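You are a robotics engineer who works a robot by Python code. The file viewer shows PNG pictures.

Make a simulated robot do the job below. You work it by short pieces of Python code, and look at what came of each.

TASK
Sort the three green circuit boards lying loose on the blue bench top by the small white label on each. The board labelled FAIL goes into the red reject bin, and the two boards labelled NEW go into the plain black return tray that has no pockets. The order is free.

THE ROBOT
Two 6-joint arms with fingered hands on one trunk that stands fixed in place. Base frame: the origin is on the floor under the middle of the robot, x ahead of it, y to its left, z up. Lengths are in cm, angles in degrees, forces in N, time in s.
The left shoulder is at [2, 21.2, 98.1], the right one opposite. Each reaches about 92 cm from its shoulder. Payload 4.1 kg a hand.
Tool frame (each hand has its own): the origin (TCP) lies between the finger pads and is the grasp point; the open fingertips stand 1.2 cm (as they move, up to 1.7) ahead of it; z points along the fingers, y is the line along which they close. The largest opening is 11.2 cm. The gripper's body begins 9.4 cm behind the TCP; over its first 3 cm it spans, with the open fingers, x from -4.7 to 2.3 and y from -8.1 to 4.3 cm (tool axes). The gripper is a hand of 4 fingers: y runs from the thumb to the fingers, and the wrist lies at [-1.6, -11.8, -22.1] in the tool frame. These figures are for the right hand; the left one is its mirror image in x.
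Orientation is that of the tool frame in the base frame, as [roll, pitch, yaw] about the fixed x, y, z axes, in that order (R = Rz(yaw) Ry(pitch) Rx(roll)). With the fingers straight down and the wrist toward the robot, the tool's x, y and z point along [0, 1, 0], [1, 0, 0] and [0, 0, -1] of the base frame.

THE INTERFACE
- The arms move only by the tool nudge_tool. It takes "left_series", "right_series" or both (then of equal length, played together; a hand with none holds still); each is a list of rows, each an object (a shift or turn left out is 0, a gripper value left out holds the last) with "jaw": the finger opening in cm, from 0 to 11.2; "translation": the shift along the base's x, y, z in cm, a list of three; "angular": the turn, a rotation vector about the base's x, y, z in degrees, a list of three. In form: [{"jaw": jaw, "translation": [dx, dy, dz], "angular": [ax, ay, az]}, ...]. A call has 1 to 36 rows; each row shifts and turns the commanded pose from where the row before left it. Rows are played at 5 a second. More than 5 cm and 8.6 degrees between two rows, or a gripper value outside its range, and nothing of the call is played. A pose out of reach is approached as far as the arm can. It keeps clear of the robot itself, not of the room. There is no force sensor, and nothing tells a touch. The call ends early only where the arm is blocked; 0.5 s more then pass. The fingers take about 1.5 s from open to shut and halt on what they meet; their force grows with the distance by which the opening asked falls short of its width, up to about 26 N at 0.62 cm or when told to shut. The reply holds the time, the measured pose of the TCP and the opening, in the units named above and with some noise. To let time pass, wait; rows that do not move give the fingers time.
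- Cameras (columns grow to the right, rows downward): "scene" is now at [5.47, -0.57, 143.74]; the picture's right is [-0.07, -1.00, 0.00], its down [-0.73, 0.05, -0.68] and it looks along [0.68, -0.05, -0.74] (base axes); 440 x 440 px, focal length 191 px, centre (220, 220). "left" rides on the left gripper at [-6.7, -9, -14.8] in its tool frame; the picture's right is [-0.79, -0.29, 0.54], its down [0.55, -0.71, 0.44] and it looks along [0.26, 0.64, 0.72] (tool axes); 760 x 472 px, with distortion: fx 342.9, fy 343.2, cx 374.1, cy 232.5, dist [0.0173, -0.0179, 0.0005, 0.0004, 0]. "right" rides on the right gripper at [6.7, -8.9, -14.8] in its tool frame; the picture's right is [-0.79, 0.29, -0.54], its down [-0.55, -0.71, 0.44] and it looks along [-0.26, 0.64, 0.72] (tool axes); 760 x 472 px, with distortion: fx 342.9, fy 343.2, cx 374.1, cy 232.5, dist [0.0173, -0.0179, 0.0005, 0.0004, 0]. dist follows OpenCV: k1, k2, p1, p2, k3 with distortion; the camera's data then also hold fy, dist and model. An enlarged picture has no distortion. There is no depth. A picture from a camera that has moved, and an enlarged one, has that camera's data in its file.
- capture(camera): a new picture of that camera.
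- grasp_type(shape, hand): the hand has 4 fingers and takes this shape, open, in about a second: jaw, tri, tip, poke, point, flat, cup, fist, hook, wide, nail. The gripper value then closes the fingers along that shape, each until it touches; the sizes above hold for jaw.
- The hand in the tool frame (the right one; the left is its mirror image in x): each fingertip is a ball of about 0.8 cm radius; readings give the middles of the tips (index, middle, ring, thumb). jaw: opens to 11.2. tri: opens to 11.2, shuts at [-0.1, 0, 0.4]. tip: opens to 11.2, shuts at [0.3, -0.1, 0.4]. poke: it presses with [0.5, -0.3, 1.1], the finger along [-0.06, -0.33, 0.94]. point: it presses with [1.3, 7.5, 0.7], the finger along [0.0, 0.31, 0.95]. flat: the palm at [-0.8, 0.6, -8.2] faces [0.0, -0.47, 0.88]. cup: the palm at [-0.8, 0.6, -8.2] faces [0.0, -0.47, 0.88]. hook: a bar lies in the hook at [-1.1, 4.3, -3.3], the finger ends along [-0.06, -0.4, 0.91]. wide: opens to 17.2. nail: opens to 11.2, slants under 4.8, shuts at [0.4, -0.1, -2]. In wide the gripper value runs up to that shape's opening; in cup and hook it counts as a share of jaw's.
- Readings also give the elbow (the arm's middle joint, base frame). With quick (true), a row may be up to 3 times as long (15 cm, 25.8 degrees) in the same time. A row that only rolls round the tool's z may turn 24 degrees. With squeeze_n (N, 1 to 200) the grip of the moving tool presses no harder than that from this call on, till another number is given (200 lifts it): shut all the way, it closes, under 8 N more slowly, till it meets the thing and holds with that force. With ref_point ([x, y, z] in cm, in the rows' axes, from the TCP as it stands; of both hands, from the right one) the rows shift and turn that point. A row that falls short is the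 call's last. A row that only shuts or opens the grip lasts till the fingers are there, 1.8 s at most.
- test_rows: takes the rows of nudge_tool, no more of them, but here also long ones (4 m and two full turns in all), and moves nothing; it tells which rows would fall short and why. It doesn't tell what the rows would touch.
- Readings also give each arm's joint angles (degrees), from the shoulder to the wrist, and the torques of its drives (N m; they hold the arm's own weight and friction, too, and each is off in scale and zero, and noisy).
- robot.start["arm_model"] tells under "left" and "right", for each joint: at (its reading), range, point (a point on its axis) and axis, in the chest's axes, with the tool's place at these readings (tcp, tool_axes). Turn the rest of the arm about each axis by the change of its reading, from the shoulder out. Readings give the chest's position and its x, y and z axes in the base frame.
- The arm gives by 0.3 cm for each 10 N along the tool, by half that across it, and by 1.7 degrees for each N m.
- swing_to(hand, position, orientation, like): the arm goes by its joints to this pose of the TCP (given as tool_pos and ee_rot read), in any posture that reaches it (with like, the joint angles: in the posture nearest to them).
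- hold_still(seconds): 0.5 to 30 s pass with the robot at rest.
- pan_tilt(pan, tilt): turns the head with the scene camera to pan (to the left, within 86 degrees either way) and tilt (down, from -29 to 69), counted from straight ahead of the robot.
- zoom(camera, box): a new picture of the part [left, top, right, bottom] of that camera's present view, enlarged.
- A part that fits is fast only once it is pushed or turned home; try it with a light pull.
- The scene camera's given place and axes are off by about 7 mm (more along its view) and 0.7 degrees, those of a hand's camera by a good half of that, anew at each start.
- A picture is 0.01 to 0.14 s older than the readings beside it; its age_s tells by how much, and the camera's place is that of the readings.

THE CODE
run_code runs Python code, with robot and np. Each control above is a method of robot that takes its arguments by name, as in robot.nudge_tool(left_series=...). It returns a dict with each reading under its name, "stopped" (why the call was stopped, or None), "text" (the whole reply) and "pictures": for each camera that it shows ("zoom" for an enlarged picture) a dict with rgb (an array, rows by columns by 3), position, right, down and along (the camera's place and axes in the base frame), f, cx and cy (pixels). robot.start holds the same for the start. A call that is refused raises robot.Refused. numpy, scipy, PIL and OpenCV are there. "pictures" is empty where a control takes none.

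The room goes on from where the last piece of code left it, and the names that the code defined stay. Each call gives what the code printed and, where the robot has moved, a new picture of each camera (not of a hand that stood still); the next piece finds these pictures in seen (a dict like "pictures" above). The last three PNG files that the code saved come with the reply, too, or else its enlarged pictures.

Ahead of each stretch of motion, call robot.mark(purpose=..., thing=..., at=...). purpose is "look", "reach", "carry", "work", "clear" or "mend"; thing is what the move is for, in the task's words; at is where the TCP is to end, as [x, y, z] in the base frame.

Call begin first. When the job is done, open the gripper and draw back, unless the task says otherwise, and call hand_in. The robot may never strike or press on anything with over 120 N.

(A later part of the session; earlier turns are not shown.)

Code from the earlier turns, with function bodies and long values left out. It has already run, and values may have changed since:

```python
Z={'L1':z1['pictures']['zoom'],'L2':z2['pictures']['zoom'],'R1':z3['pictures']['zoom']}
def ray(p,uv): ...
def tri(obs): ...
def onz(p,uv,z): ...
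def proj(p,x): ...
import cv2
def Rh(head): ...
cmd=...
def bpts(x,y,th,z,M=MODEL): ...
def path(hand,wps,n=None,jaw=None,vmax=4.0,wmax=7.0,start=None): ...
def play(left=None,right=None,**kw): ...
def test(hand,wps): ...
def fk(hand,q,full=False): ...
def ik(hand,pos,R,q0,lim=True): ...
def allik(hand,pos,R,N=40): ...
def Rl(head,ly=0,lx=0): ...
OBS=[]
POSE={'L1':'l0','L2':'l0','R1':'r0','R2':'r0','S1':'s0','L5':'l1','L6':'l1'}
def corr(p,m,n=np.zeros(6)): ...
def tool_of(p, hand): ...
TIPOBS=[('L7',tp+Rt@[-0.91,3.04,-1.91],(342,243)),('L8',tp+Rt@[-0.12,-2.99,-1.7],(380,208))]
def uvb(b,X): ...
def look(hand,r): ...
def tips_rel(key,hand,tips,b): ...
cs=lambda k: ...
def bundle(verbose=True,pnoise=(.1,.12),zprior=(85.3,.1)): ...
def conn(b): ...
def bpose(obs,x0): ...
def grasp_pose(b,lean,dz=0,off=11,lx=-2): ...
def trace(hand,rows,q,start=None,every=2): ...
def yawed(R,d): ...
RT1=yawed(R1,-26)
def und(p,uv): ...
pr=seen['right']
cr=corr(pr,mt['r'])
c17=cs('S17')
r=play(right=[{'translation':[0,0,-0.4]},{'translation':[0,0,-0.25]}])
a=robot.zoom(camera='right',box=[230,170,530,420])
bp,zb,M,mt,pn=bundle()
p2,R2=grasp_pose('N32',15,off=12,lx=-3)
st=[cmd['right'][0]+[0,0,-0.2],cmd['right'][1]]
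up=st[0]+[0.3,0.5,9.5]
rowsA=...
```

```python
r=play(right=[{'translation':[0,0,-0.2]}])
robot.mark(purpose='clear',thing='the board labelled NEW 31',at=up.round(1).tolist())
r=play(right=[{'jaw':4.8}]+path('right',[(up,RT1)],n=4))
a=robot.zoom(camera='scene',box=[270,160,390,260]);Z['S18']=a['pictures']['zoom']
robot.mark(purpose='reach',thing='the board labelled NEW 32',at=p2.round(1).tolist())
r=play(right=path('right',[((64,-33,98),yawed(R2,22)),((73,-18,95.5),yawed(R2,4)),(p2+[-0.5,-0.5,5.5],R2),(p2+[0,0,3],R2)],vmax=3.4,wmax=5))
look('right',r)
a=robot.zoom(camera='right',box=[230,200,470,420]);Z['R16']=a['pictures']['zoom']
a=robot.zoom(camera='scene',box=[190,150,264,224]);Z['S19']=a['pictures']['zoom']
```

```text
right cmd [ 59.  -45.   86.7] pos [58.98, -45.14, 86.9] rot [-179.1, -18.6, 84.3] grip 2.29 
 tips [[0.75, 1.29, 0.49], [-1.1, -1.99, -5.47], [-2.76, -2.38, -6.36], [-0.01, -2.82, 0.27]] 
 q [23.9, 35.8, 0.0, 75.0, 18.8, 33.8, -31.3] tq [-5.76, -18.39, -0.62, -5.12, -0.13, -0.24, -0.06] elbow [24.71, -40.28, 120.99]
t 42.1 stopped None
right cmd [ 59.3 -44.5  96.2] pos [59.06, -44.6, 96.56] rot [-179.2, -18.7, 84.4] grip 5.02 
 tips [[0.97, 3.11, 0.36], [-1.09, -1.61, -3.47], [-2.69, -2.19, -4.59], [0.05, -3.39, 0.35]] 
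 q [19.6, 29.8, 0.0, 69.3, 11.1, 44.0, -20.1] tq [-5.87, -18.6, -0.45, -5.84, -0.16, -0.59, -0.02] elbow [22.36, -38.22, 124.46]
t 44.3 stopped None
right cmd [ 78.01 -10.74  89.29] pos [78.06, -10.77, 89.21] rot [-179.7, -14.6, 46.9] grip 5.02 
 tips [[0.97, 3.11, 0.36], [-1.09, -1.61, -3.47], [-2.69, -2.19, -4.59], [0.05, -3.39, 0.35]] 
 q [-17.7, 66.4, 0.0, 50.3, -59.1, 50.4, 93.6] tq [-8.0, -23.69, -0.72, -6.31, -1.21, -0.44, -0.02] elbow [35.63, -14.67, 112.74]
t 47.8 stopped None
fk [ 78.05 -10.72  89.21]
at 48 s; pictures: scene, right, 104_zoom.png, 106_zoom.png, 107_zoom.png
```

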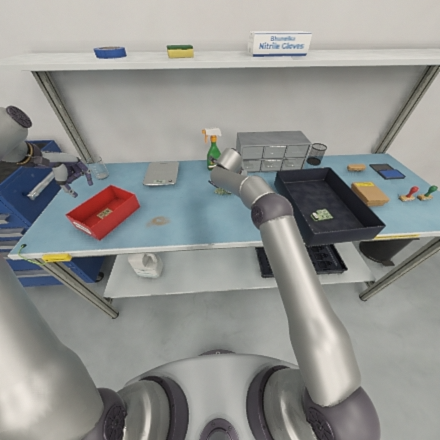

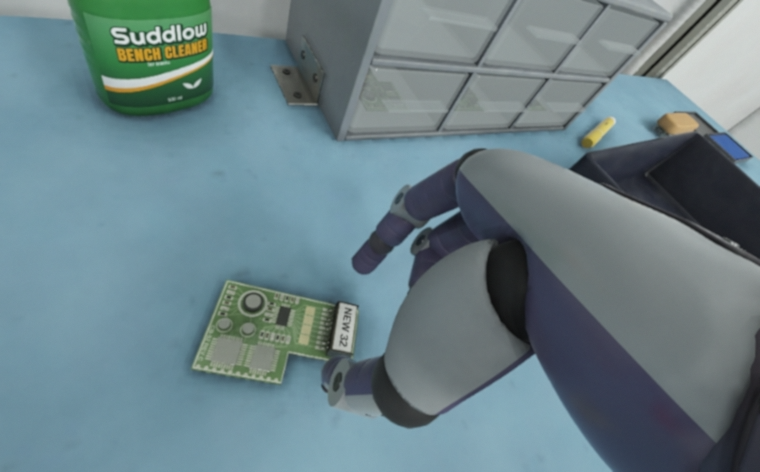

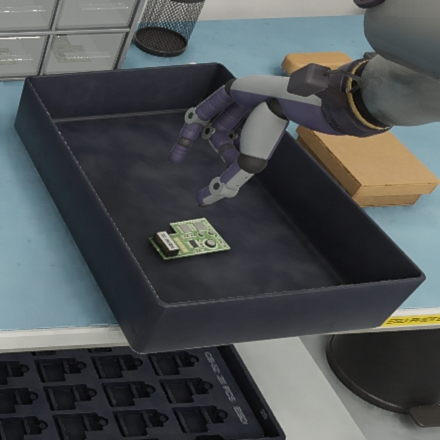

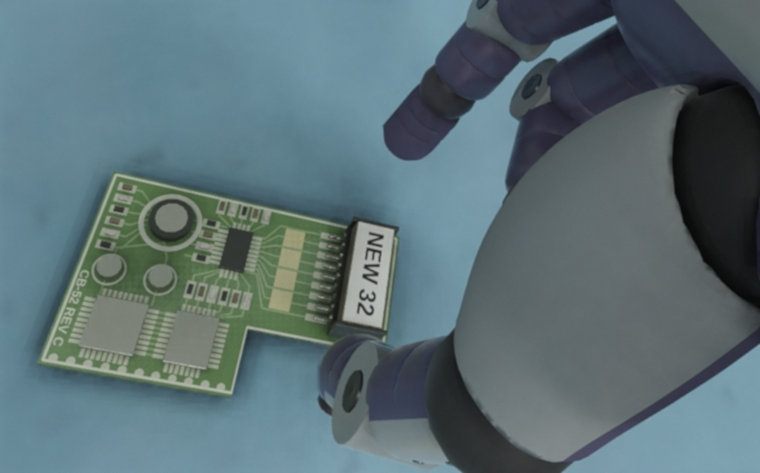

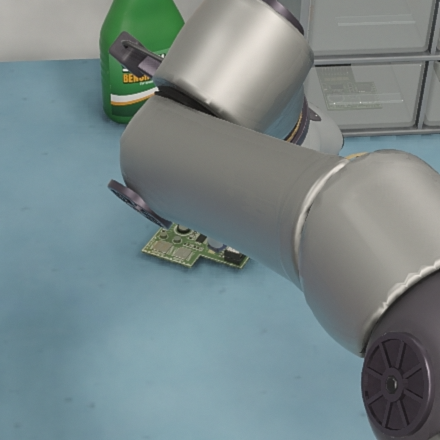

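```python
for i,uv in zip((0,1,2,4,5),[(39,361),(114,173),(399,237),(247,327),(232,394)]):OBS.append(('R16','N32',i,uv))
POSE['R16']='r2'
tp,Rt=tool_of(Z['R16'],'right');print(tp);TIPOBS.append(('R16',tp+Rt@r['right_fingertips'][0],(409,134)))
bp,zb,M,mt,pn=bundle()
tips_rel('R16','right',r['right_fingertips'],'N32')
c0=corr(Z['R16'],np.zeros(6),pn['r2']);tp,Rt=tool_of(c0,'right')
for t in ([0.72,1.5,0.46],[-0.05,-2.6,0.3]):
    X=tp+Rt@t;print('shut',X.round(2),uvb('N32',X))
print(grasp_pose('N32',15,off=12,lx=-3)[0])
```

```text
[ 77.96244978 -10.47955182  89.18097625]
cost 47.7 n 283 z 85.23 +- 0.08 dims [8.33 5.16 3.48 4.56]
F [73.07  1.34] -101.6 +- [0.09 0.07] connector [[69.92 -5.38 85.23]]
N31 [ 53.61 -22.54] 122.0 +- [0.08 0.08] connector [[ 51.26 -15.5   85.23]]
N32 [83.49 -4.9 ] -120.6 +- [0.09 0.07] connector [[ 78.32 -10.23  85.23]]
F2 [72.1  19.28] -130.2 +- [0.11 0.09] connector [[66.11 14.89 85.23]]
l [ 0.04 -0.05 -0.3   0.02  0.48  0.09]
r [ 0.28 -0.46  0.05 -0.25  0.05 -0.27]
s [-0.01 -0.22 -1.23  0.29 -0.09 -0.08]
tcp [ 77.9 -10.5  89.2]
[ 80.88 -11.87  89.07] uv [ 7.32 -1.29] centre above board top 3.84 px [410. 130.]
[ 75.43 -10.82  92.29] uv [9.2  3.93] centre above board top 7.07 px [520. 295.]
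[ 73.76 -11.77  92.98] uv [10.86  4.89] centre above board top 7.75 px [614. 350.]
[75.52 -8.08 88.9 ] uv [6.79 5.25] centre above board top 3.67 px [352. 381.]
shut [ 79.55 -10.92  88.92] [7.19 0.33]
shut [76.02 -8.7  88.91] [7.07 4.5 ]
[ 78.08448325 -10.72812638  86.29093917]
at 48 s; pictures: none, as the robot has not moved
```

```python
p2=cmd['right'][0]+[0.08,-0.22,-2.93]
rows=path('right',[(p2,R2)],n=3)+[{'translation':[0,0,0]},{'jaw':0}]
r=play(right=rows,squeeze_n=15)
look('right',r)
a=robot.zoom(camera='right',box=[190,220,430,400]);Z['R17']=a['pictures']['zoom']
```

```text
right cmd [ 78.09 -10.96  86.36] pos [78.19, -10.85, 86.44] rot [-179.7, -14.6, 46.9] grip 2.83 
 tips [[0.81, 1.87, 0.38], [-1.12, -1.76, -3.83], [-2.7, -2.27, -4.95], [-0.08, -2.24, 0.32]] 
 q [-16.4, 67.3, 0.0, 53.9, -62.7, 47.2, 98.1] tq [-8.01, -22.9, -0.71, -6.04, -1.24, -0.24, 0.01] elbow [36.26, -15.64, 112.04]
t 50.3 stopped None
fk [ 78.16 -10.88  86.31]
at 50 s; pictures: scene, right, 110_zoom.png
```

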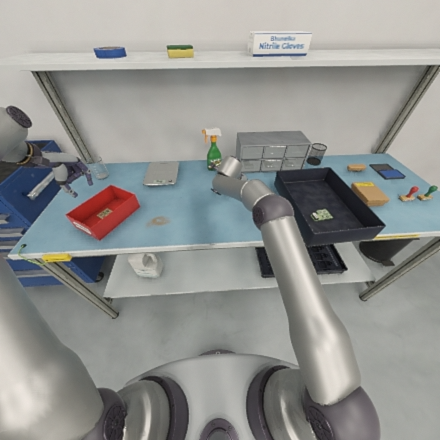

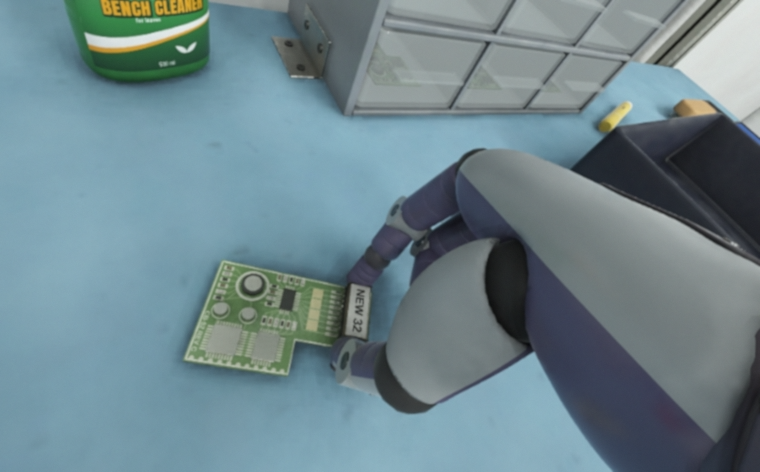

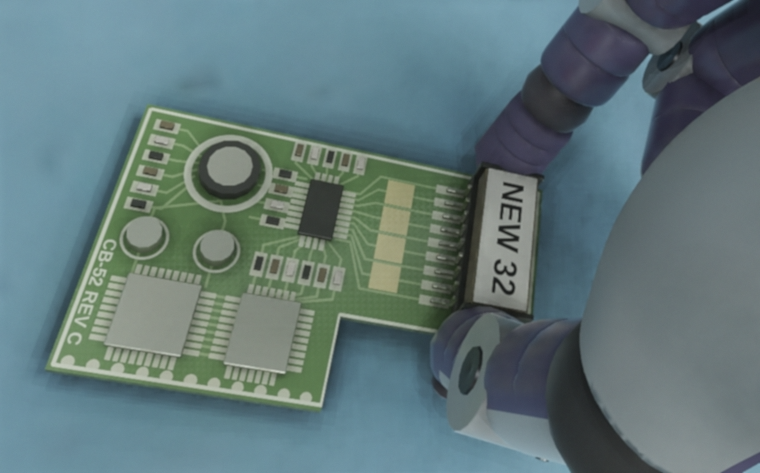

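```python
robot.mark(purpose='carry',thing='the board labelled NEW 32',at=[71.5,-50,86.9])
r=play(right=[{'translation':[0,0,0.6]},{'translation':[0,0,0.9]},{'translation':[-0.1,-0.1,1.0]},{'translation':[-0.2,-0.2,0.8]}])
a=robot.zoom(camera='right',box=[190,220,430,400]);Z['R18']=a['pictures']['zoom']
```

```text
right cmd [ 77.79 -11.26  89.66] pos [77.77, -11.22, 89.63] rot [-179.7, -14.6, 46.9] grip 2.63 
 tips [[0.79, 1.84, 0.55], [-1.08, -2.08, -5.4], [-2.84, -2.43, -6.36], [-0.01, -2.26, 0.33]] 
 q [-17.4, 64.8, 0.0, 52.8, -59.8, 49.7, 94.5] tq [-7.55, -23.38, -0.36, -6.39, -1.23, -0.31, -0.02] elbow [35.92, -15.74, 113.45]
t 51.5 stopped None
at 52 s; pictures: scene, right, 113_zoom.png
```

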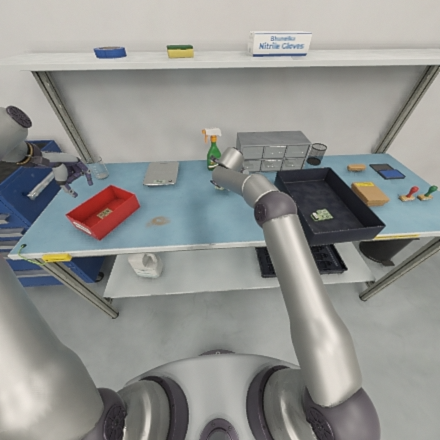

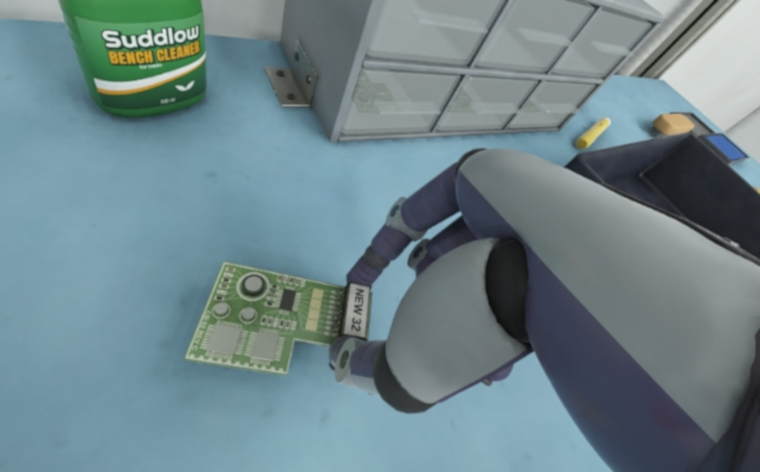

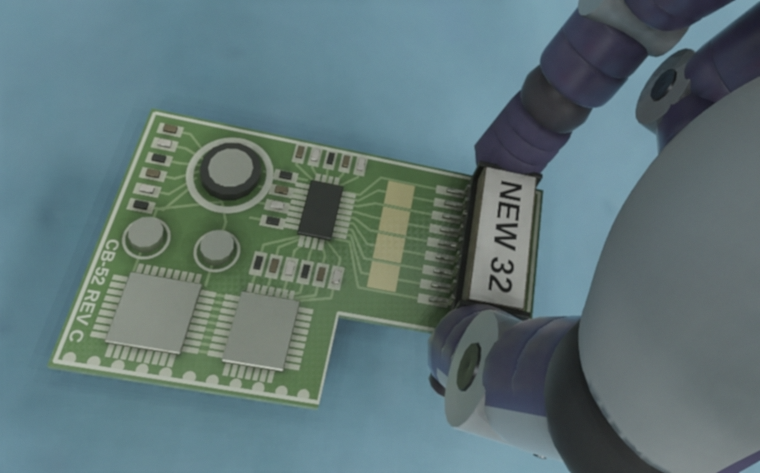

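```python
T2=np.array([71.5,-50,86.95]);RT2=yawed(R2,8)
rows=path('right',[((74.5,-17,96),yawed(R2,1)),((72.5,-27,97.8),yawed(R2,4)),((71.5,-47.5,97.5),RT2),(T2+[0,0,8],RT2),(T2+[0,0,0.7],RT2)],vmax=2.7)+[{'translation':[0,0,-0.45]},{'translation':[0,0,-0.25]}]
trace('right',rows,r['right_joint angles'],every=0)
t=robot.test_rows(right_series=rows);print(t['text'])
if 'every row is in reach' in t['text']:
    r=play(right=rows)
    look('right',r)
    a=robot.zoom(camera='right',box=[190,220,430,400]);Z['R19']=a['pictures']['zoom']
    a=robot.zoom(camera='scene',box=[270,150,390,260]);Z['S20']=a['pictures']['zoom']
```

```text
worst 0.0 max joint step 7.3 end [ 17.  51.  55. -28.  30.  35.]
every row is in reach
right fingertips at the last pose, as now bent (base frame): [[73.6, -50.4, 86.7], [68.4, -50.8, 91.9], [67.1, -52.2, 92.4], [69.7, -48.6, 86.7]]
right cmd [ 71.5  -50.    86.95] pos [71.45, -49.98, 86.97] rot [-179.8, -14.6, 54.9] grip 2.58 
 tips [[0.79, 1.84, 0.55], [-1.09, -2.02, -5.34], [-2.84, -2.43, -6.36], [-0.01, -2.26, 0.33]] 
 q [17.0, 50.8, 0.0, 56.1, -28.8, 29.6, 35.6] tq [-7.47, -23.1, -0.64, -6.47, -0.83, -0.88, -0.01] elbow [31.66, -36.55, 114.62]
t 56.4 stopped None
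fk [ 71.44 -49.91  86.91]
at 56 s; pictures: scene, right, 117_zoom.png, 118_zoom.png
```

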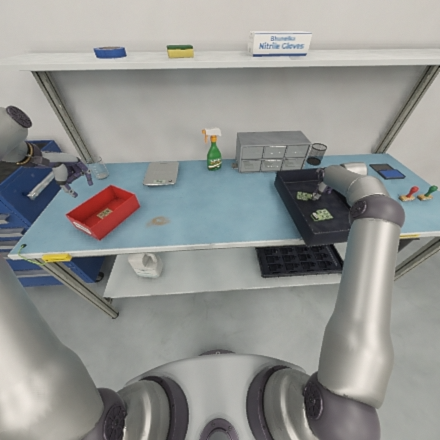

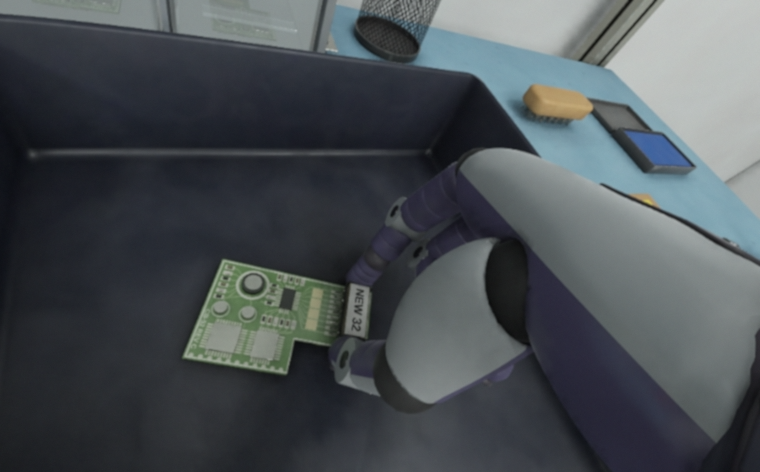

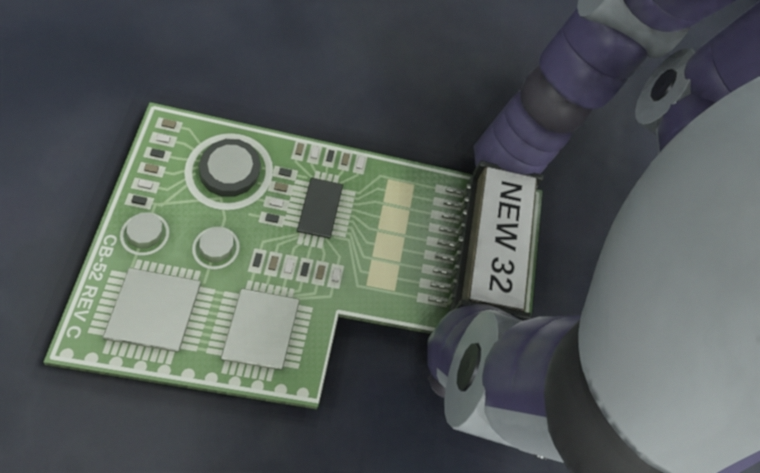

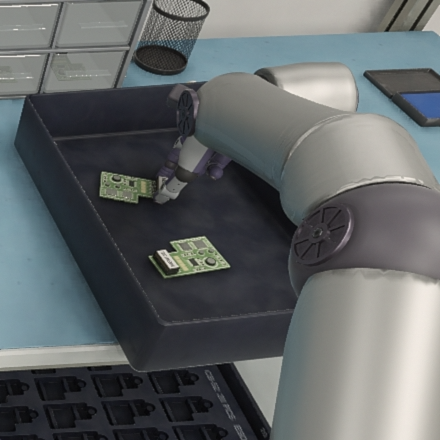

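```python
E=np.array([58,-46,108]);RE=Rl(-15)
rows=[{'jaw':5.0}]+path('right',[(T2+[-0.3,0,5],RT2),(T2+[-3,1,12],RT2),(E,RE)],vmax=3.5,wmax=6)
for row in rows[6:]:row['jaw']=8.0
trace('right',rows,r['right_joint angles'],every=0)
robot.mark(purpose='clear',thing='the board labelled NEW 32',at=E.tolist())
r=play(right=rows)
a=robot.zoom(camera='scene',box=[270,150,390,260])
a=robot.zoom(camera='left',box=[330,180,570,460])
a=robot.zoom(camera='scene',box=[50,110,330,290])
```

```text
worst 0.0 max joint step 4.7 end [  7.  21.  73. -28.  48.  13.]
right cmd [ 58. -46. 108.] pos [58.02, -46.07, 108.05] rot [179.9, 0.1, 74.6] grip 7.98 
 tips [[0.94, 4.59, 0.47], [-1.08, -1.6, -3.52], [-2.68, -2.12, -4.56], [0.03, -4.91, 0.29]] 
 q [6.8, 20.8, 0.0, 73.2, -28.5, 47.5, 14.0] tq [-5.11, -15.15, -0.6, -6.46, -0.87, -0.8, 0.0] elbow [18.63, -34.49, 128.94]
t 60.1 stopped None
at 60 s; pictures: scene, right, 121_zoom.png, 122_zoom.png, 123_zoom.png
```

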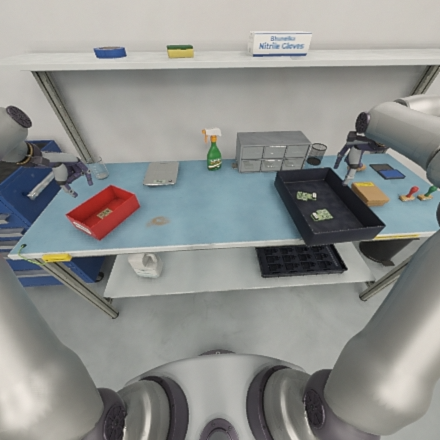

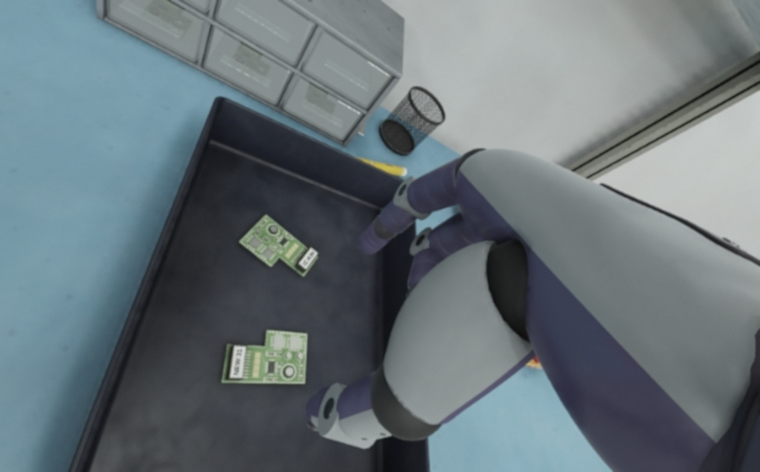

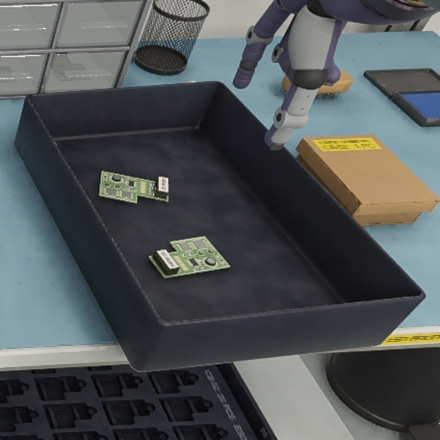

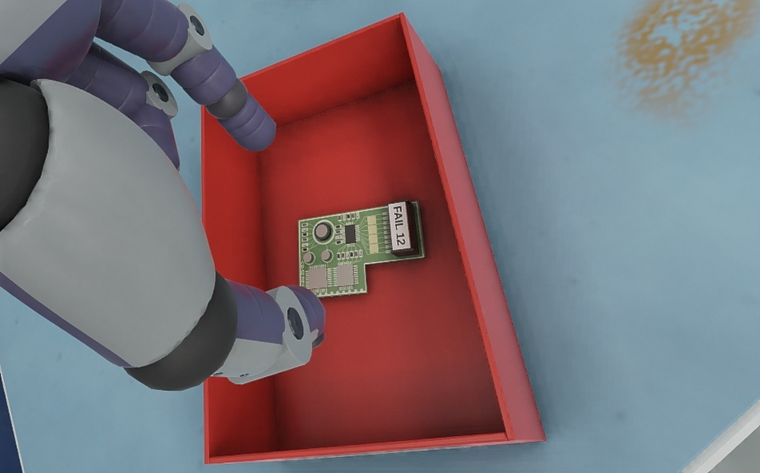

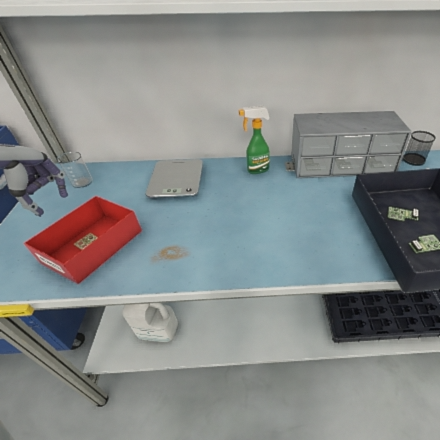

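Request:
hand_in()

```text
Handed in.
```

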